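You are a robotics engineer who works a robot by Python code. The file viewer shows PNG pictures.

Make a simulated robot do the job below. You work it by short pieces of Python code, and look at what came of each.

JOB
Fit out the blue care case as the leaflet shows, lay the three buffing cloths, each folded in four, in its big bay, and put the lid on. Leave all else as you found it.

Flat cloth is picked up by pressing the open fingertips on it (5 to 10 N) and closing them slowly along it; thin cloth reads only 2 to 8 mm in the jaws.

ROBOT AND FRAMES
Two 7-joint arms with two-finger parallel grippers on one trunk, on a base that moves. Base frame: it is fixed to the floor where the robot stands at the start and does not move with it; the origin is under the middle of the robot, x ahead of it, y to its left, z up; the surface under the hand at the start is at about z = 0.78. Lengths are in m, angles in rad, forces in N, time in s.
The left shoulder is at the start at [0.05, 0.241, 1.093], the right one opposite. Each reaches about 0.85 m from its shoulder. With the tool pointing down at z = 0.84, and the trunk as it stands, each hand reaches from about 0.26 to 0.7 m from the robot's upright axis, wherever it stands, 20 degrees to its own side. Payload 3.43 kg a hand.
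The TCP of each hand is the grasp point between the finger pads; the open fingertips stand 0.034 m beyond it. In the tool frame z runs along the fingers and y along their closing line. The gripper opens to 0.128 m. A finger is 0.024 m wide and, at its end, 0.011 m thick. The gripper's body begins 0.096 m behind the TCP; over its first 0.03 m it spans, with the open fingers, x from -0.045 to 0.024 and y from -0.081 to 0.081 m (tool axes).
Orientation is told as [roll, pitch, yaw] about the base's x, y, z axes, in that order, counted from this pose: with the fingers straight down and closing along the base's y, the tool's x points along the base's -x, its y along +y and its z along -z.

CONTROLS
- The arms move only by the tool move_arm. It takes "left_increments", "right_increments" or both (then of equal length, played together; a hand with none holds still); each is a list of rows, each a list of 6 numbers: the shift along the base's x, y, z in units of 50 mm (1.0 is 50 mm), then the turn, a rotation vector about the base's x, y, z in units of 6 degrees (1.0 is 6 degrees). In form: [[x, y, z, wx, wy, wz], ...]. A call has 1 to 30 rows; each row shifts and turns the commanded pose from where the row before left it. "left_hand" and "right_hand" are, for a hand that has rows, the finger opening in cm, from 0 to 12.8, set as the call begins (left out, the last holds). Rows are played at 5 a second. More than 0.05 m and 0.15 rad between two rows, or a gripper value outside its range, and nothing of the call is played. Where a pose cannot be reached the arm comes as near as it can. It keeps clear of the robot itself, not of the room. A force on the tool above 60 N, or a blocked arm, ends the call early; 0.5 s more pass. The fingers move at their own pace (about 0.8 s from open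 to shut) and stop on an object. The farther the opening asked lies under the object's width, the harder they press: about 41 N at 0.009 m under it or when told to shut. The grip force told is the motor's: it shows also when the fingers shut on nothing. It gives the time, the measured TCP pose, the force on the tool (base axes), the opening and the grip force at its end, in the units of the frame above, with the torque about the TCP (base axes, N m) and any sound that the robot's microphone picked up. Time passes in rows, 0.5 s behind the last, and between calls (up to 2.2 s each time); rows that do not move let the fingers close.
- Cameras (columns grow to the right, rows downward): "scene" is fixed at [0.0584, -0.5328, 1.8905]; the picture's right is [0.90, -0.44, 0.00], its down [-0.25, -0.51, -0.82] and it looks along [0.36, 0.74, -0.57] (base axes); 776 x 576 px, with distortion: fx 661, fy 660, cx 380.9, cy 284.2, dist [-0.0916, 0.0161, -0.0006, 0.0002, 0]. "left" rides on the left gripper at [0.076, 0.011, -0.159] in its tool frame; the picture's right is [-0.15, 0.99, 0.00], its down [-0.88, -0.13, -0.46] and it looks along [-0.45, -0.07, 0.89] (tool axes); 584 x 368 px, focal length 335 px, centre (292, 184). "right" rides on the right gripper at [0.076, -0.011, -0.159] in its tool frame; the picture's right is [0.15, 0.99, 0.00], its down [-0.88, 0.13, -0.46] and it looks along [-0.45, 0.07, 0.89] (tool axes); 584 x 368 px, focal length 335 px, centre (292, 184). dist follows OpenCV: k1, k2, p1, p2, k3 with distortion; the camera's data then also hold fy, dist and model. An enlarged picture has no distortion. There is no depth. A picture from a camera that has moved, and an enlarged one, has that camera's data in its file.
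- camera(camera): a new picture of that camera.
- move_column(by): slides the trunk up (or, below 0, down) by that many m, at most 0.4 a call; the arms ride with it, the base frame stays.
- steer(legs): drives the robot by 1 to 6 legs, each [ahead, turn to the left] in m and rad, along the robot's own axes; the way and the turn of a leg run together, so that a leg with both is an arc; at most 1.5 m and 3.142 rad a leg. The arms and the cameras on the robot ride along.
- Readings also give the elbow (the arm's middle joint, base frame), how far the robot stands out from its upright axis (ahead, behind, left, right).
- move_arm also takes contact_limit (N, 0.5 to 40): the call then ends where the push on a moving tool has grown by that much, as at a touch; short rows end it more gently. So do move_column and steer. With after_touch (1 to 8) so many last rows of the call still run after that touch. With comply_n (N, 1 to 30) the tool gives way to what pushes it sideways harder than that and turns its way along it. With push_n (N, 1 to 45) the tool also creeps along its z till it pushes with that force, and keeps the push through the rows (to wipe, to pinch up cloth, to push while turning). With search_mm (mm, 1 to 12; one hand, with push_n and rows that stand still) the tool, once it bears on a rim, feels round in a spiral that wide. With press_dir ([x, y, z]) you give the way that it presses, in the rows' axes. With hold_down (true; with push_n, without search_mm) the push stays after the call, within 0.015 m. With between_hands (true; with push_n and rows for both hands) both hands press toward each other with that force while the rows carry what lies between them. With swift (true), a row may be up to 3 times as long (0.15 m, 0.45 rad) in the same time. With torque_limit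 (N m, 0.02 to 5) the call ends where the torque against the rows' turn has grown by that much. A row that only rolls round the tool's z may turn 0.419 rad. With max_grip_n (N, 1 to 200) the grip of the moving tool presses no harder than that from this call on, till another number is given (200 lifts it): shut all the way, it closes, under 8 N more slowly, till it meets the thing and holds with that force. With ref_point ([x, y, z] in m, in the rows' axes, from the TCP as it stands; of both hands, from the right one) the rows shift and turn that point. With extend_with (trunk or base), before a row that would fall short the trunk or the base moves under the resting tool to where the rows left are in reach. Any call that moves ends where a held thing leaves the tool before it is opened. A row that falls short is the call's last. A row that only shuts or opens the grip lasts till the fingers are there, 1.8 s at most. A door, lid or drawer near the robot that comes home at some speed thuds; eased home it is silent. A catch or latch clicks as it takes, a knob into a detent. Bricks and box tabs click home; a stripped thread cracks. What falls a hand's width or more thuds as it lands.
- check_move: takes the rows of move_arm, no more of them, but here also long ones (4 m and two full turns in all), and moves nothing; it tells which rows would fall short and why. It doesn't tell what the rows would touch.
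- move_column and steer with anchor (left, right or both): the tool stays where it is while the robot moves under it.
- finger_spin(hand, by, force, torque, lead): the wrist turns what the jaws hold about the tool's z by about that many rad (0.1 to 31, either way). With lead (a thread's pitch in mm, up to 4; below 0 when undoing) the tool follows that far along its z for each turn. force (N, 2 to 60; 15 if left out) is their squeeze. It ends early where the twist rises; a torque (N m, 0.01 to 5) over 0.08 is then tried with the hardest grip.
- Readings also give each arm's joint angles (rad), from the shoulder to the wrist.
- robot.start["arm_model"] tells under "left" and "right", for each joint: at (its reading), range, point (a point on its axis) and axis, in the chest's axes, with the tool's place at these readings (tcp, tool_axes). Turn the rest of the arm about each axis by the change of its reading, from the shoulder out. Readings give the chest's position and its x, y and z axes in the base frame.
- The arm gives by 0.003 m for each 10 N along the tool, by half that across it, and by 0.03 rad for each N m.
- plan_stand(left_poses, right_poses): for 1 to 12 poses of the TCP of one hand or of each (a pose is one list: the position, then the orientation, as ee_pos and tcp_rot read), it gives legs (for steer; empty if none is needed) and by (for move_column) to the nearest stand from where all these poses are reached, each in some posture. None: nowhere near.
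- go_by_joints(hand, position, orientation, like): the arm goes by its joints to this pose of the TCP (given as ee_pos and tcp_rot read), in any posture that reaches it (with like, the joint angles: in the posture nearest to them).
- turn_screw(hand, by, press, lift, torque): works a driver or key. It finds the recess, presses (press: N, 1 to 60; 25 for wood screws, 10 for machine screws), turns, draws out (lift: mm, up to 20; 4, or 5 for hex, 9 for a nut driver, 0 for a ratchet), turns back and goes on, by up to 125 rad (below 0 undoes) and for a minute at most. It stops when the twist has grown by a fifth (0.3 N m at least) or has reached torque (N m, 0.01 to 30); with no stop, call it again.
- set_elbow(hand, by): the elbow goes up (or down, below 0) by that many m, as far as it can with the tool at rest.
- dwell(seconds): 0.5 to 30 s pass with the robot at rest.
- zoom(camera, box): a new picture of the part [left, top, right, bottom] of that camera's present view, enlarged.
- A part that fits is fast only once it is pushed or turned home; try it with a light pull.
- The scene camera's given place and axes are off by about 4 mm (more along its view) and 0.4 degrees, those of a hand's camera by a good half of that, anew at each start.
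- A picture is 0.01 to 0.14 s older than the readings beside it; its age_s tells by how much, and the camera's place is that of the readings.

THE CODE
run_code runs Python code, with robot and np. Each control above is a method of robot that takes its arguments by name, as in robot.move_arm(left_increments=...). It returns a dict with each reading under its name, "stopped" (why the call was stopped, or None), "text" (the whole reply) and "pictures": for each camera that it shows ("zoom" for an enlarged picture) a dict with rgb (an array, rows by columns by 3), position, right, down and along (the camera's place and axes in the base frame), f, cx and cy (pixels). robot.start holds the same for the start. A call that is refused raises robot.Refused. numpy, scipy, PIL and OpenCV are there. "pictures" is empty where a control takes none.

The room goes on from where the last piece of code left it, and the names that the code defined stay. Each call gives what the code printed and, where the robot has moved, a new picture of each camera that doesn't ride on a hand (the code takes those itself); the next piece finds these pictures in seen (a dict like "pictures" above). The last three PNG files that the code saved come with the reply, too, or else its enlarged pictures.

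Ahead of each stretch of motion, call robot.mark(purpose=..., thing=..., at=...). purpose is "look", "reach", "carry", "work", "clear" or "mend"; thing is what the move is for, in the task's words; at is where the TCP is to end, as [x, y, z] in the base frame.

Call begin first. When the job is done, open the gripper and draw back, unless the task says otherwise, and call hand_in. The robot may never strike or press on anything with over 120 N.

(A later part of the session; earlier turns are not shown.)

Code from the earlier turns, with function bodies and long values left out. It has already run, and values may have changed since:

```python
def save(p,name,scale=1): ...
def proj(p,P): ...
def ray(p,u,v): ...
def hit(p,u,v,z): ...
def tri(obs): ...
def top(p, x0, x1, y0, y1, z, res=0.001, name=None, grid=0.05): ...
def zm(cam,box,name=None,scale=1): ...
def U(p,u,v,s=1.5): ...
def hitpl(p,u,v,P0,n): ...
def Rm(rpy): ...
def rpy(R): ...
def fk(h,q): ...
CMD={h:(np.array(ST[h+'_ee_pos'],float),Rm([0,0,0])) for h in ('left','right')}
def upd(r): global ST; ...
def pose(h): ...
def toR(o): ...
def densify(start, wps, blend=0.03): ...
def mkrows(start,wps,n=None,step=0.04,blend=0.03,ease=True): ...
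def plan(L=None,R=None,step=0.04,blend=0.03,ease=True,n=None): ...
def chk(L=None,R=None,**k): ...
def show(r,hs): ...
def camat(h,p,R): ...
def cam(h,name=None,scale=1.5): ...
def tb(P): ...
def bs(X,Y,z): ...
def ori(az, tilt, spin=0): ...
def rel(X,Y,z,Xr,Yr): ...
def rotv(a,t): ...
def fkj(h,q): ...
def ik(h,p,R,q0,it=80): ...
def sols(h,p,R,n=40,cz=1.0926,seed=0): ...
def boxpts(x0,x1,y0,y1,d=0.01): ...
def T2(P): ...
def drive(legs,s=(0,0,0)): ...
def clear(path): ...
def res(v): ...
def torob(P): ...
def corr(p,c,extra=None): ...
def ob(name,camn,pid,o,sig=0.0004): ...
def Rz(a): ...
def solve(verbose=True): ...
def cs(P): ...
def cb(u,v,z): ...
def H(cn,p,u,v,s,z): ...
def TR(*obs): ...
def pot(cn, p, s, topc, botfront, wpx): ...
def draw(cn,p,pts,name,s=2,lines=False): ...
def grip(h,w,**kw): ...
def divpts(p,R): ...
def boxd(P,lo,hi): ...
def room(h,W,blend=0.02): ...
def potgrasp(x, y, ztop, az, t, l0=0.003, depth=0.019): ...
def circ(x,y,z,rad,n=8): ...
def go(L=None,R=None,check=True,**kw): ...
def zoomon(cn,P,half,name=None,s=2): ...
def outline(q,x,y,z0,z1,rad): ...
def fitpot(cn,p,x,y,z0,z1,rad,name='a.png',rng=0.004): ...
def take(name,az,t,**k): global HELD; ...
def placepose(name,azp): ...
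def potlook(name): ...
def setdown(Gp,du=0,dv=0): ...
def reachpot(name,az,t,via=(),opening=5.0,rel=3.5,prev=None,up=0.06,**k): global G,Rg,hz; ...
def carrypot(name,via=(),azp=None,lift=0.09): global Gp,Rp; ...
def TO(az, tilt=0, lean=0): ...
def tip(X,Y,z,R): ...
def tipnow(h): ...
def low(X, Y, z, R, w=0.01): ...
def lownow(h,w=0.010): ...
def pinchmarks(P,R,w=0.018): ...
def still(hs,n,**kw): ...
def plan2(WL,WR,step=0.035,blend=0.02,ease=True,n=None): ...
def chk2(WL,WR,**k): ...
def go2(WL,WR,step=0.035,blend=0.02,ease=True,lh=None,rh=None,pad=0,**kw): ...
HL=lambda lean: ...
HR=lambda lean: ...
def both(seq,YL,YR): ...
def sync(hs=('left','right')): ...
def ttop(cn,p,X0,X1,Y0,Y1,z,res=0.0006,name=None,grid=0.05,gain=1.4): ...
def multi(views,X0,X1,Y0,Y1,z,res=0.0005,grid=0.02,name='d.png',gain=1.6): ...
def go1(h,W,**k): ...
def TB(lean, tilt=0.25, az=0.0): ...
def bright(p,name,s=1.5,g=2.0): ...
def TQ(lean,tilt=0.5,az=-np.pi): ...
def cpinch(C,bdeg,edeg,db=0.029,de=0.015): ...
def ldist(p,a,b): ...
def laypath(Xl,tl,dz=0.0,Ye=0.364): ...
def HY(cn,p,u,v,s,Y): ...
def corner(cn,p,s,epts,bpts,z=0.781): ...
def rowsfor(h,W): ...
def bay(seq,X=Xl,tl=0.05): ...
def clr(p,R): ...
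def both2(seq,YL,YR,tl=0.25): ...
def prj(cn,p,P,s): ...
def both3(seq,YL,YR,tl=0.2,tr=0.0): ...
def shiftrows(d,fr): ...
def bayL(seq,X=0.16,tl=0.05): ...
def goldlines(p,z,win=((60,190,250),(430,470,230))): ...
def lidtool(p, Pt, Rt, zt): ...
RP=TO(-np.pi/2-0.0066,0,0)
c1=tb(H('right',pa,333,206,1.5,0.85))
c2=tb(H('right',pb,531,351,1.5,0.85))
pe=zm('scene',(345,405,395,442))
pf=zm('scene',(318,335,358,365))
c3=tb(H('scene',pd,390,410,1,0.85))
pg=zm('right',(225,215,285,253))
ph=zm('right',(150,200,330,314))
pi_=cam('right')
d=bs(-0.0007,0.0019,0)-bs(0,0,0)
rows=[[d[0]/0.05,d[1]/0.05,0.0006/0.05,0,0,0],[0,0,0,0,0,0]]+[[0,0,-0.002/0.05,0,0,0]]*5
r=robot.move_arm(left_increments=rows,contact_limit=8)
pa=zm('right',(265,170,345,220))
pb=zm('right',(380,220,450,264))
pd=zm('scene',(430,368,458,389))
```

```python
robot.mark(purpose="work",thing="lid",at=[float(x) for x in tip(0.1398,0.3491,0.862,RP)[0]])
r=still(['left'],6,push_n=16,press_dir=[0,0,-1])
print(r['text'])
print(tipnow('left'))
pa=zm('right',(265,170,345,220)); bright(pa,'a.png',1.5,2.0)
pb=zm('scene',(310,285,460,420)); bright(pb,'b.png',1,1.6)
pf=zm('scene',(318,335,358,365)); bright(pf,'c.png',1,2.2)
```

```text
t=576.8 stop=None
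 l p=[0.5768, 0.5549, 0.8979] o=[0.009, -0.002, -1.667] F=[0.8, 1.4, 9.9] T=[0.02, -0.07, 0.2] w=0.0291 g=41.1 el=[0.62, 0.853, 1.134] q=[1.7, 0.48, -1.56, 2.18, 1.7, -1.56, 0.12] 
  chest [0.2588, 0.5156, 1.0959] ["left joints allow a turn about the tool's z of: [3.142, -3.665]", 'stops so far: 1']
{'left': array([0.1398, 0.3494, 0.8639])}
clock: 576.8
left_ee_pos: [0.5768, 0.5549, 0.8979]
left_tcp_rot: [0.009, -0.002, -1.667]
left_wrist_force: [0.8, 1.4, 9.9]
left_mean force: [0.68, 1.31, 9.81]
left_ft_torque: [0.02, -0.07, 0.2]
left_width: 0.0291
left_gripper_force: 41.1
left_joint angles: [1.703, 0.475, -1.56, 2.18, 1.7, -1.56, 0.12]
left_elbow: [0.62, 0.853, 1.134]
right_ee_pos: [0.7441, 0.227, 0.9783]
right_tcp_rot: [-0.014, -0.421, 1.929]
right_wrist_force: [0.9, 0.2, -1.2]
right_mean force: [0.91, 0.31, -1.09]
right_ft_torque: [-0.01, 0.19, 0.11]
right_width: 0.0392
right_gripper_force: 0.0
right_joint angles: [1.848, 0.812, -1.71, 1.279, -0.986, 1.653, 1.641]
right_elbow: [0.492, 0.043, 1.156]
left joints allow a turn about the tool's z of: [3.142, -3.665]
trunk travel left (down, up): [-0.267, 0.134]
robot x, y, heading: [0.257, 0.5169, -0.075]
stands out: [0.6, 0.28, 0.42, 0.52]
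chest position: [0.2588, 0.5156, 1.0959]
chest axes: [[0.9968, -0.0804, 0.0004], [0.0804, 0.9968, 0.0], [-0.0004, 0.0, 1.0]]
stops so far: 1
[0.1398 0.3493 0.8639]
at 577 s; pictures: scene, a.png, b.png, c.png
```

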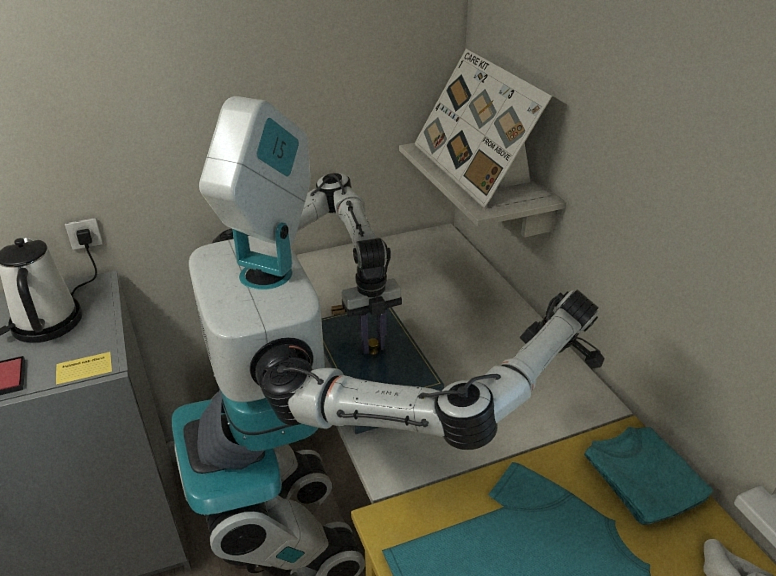

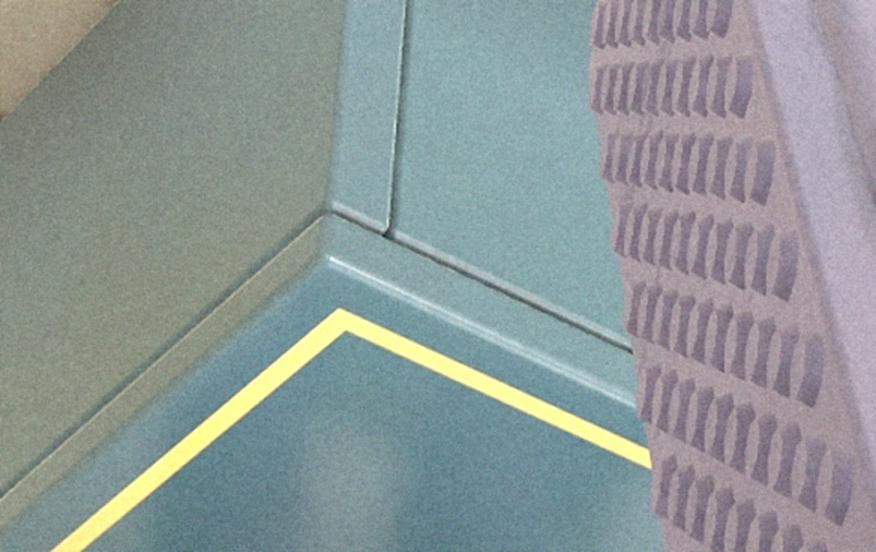

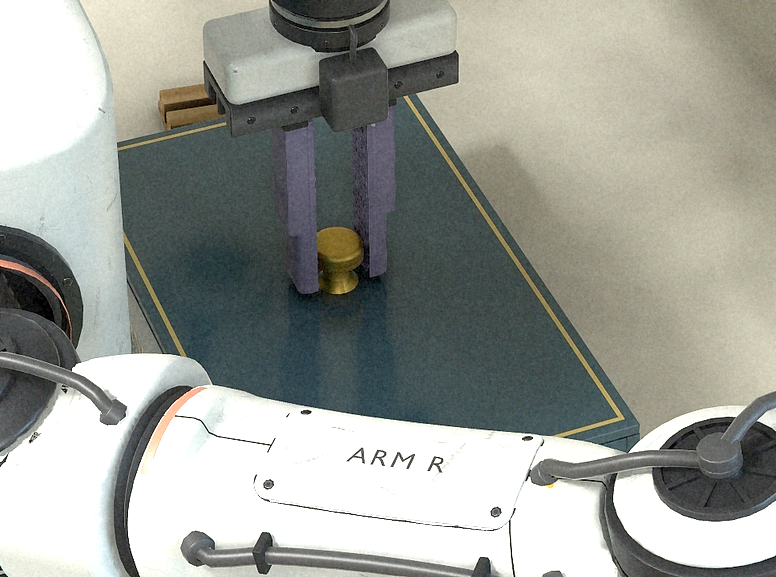

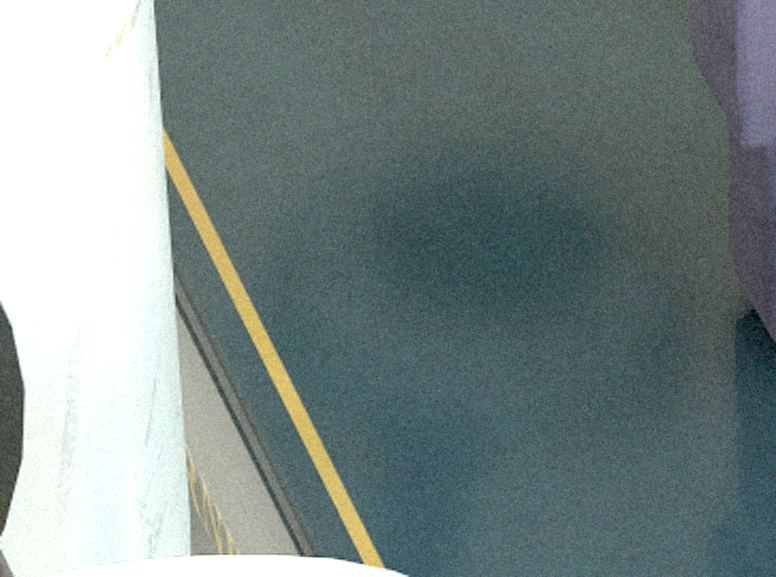

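```python
pg=zm('right',(225,215,285,253)); bright(pg,'a.png',1.5,2.0)
pl=zm('scene',(322,305,402,365)); bright(pl,'b.png',1.5,1.8)
pk=cam('left'); bright(pk,'c.png',1.5,1.5)
print(lidtool(pk,*pose('left'),0.040))
```

```text
[(np.float64(-0.1002), np.float64(-0.008), 31), (np.float64(0.099), np.float64(-0.0055), 14)]
at 577 s; pictures: a.png, b.png, c.png
```

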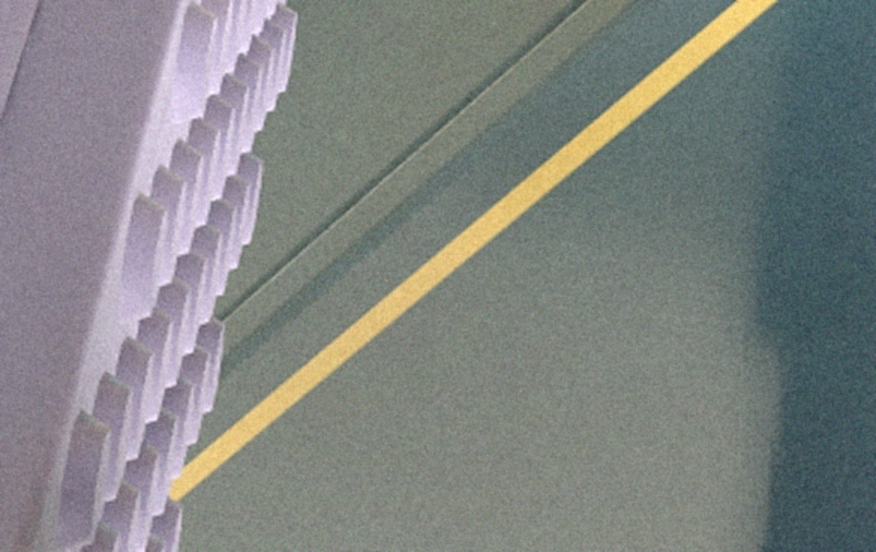

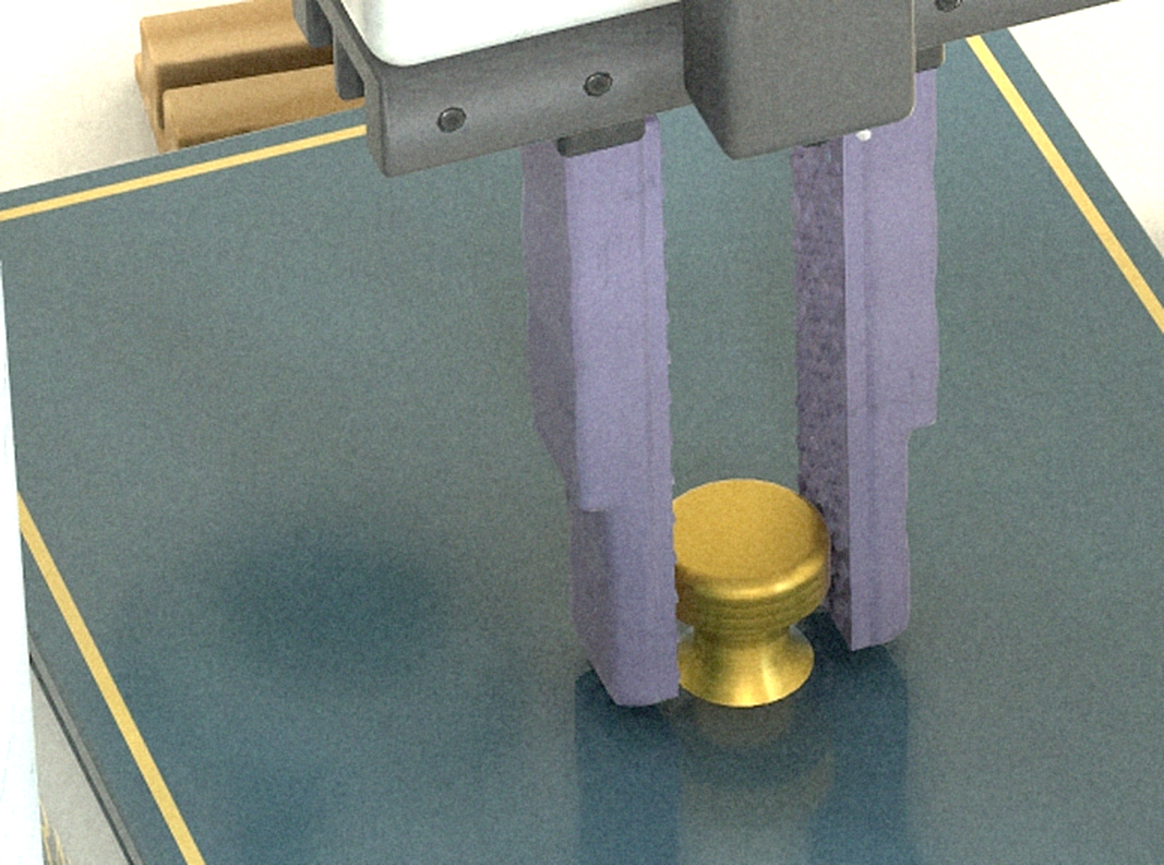

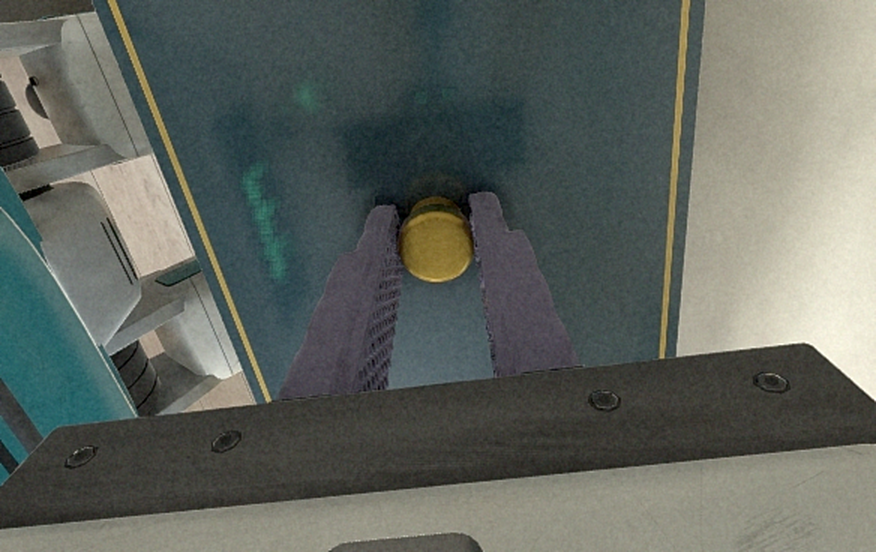

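```python
W=[tip(0.1398,0.3493,0.915,RP),tip(0.15,0.43,0.99,RP)]
print(chk(L=W)); print(room('left',W))
robot.mark(purpose="clear",thing="lid",at=[float(x) for x in W[-1][0]])
r=robot.move_arm(left_increments=[[0,0,0.003/0.05,0,0,0],[0]*6,[0]*6],left_hand=6.0); upd(r); show(r,['left'])
sync(['left'])
if r['left_width']>0.05 and not r['stopped']:
    r=go(L=W)
pk=cam('left'); bright(pk,'a.png',1.5,1.5)
pb=zm('scene',(300,270,480,450)); bright(pb,'b.png',1,1.6)
pa=zm('right',(225,120,445,260)); bright(pa,'c.png',1.5,1.8)
```

```text
every row is in reach
{}
t=577.5 stop=None
 l p=[0.5758, 0.5553, 0.8949] o=[0.009, -0.002, -1.667] F=[-0.5, 0.4, -0.1] T=[0.07, -0.1, 0.19] w=0.0599 g=0.1 el=[0.62, 0.853, 1.132] q=[1.7, 0.48, -1.57, 2.18, 1.69, -1.56, 0.12] 
  chest [0.2592, 0.5156, 1.0957] ["left joints allow a turn about the tool's z of: [3.142, -3.665]", 'stops so far: 1']
t=579.2 stop=None
 l p=[0.5944, 0.6342, 1.0236] o=[0.0, -0.002, -1.667] F=[-0.2, 2.7, -1.3] T=[-0.5, -0.18, 0.04] w=0.0599 g=0.0 el=[0.573, 0.924, 1.18] q=[1.9, 0.72, -1.34, 2.12, 2.03, -1.81, -0.11] 
  chest [0.2592, 0.5156, 1.0961] ["left joints allow a turn about the tool's z of: [2.967, -3.84]", 'stops so far: 1']
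at 579 s; pictures: scene, a.png, b.png, c.png
```

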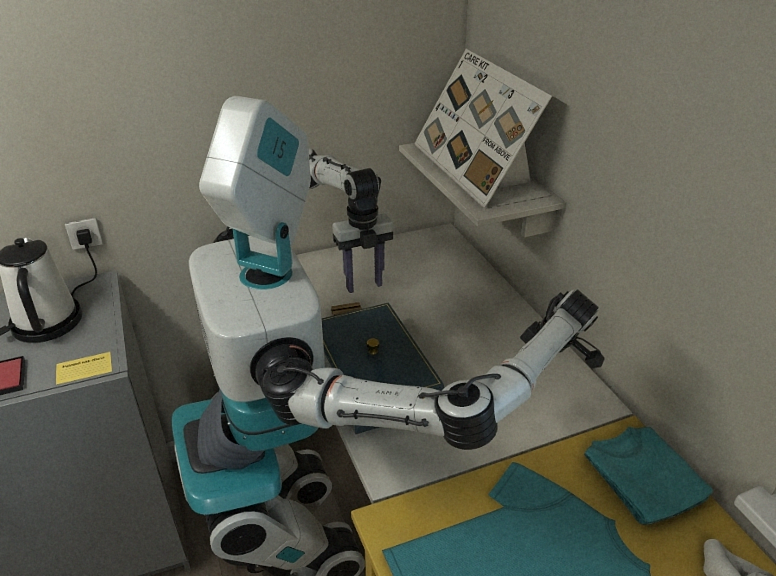

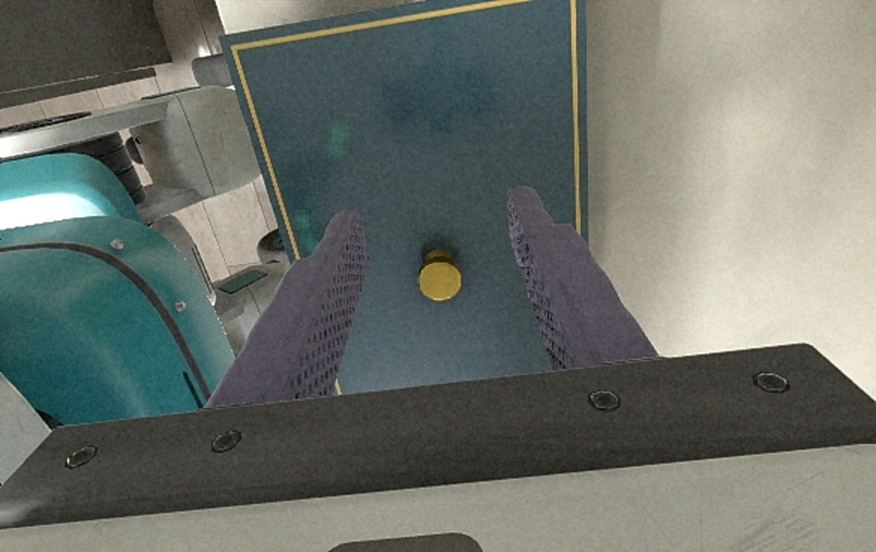

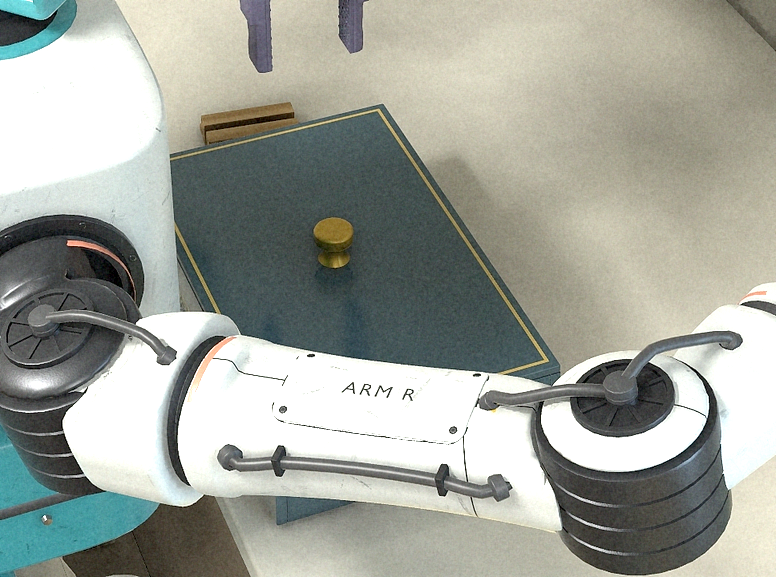

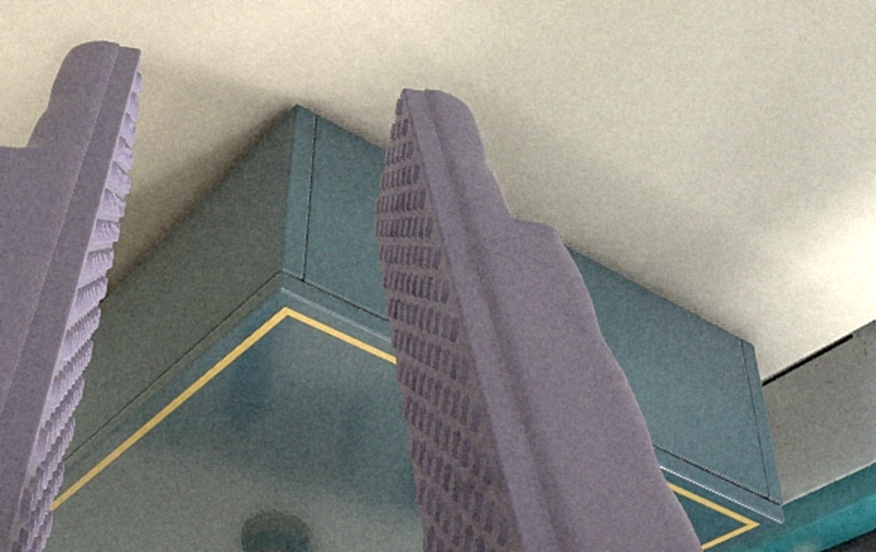

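```python
pz=zm('scene',(372,295,402,317)); bright(pz,'a.png',1,1.6)
for z in (0.857,0.864):
    print(z,tb(H('scene',pb,383.5,103.5,1,z)),tb(H('scene',pb,559.5,367,1,z)), tb(H('left',pk,218,37,1.5,z)))
ps=cam('scene'); bright(ps,'b.png',1.5,1.3)
bright(robot.start['pictures']['scene'],'c.png',1.5,1.3)
```

```text
0.857 [0.2479 0.5155 0.857 ] [0.2457 0.1793 0.857 ] [0.0334 0.5151 0.857 ]
0.864 [0.2443 0.5067 0.864 ] [0.2421 0.1729 0.864 ] [0.0362 0.5149 0.864 ]
at 579 s; pictures: a.png, b.png, c.png
```

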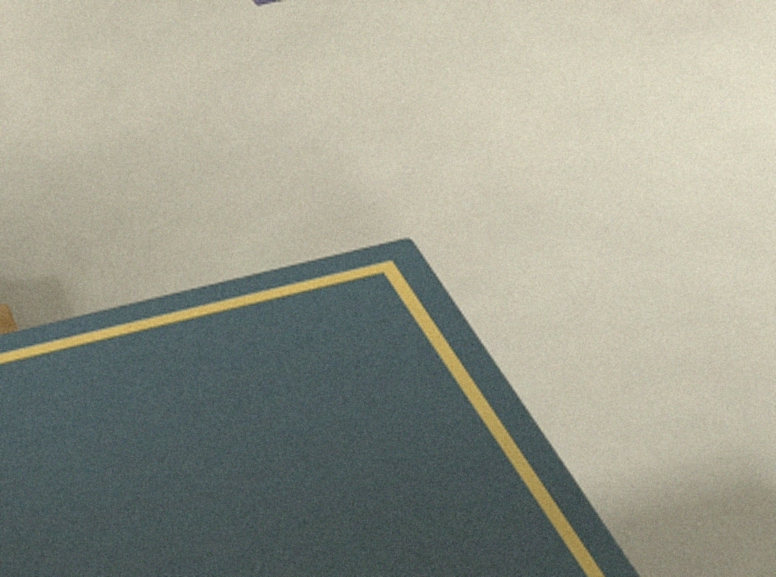

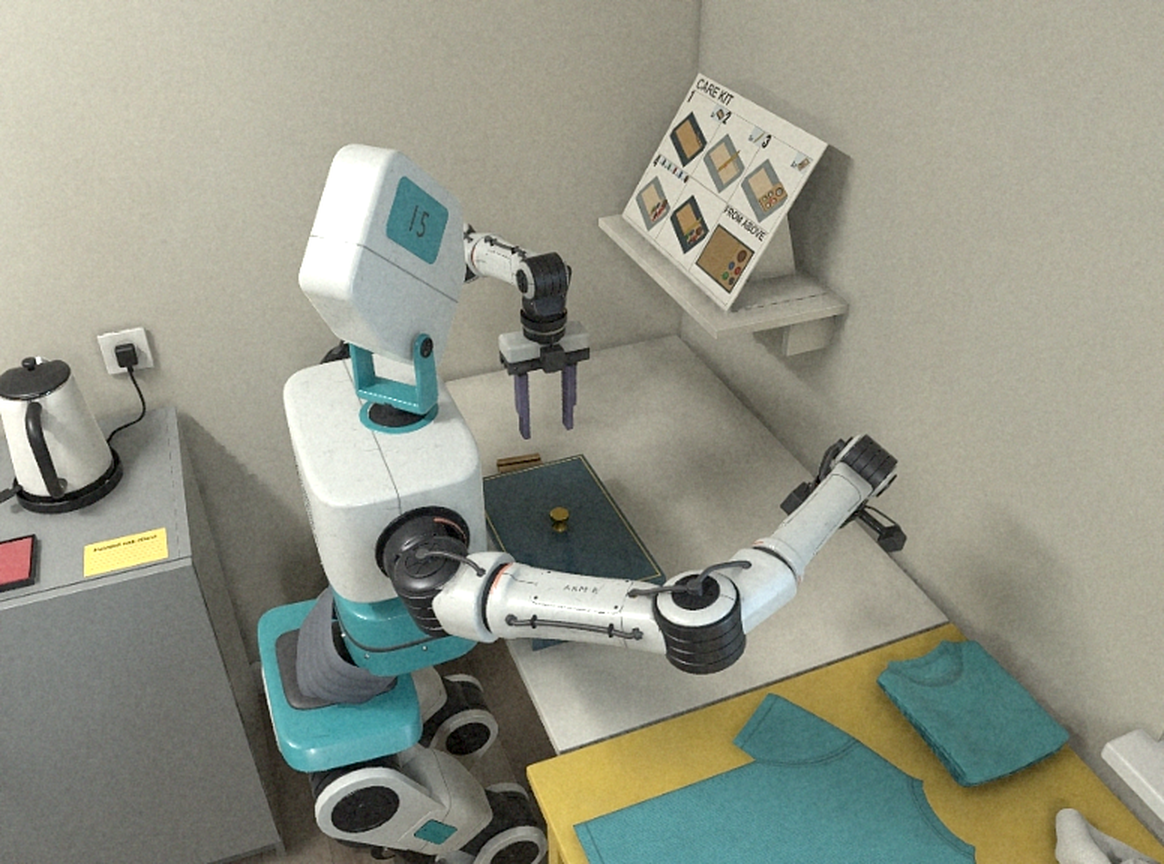

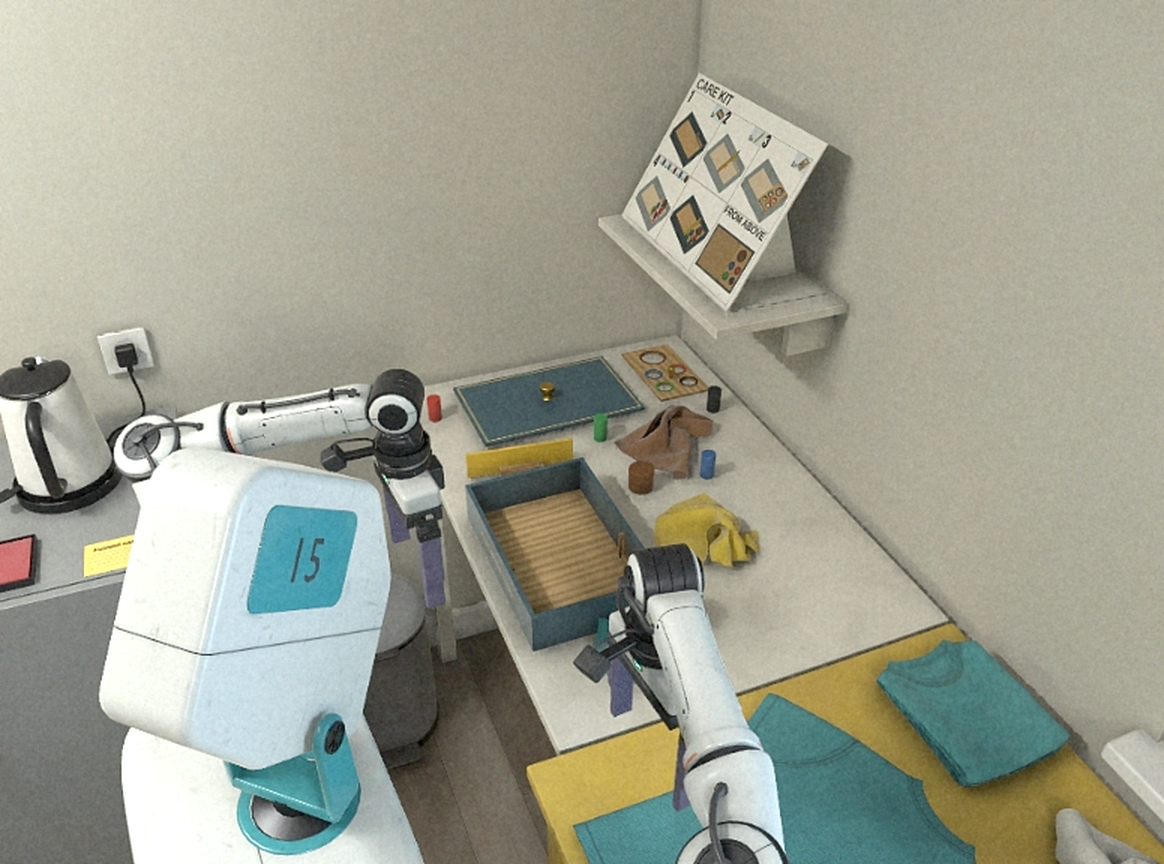

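Request:
hand_in()

```text
Handed in.
```

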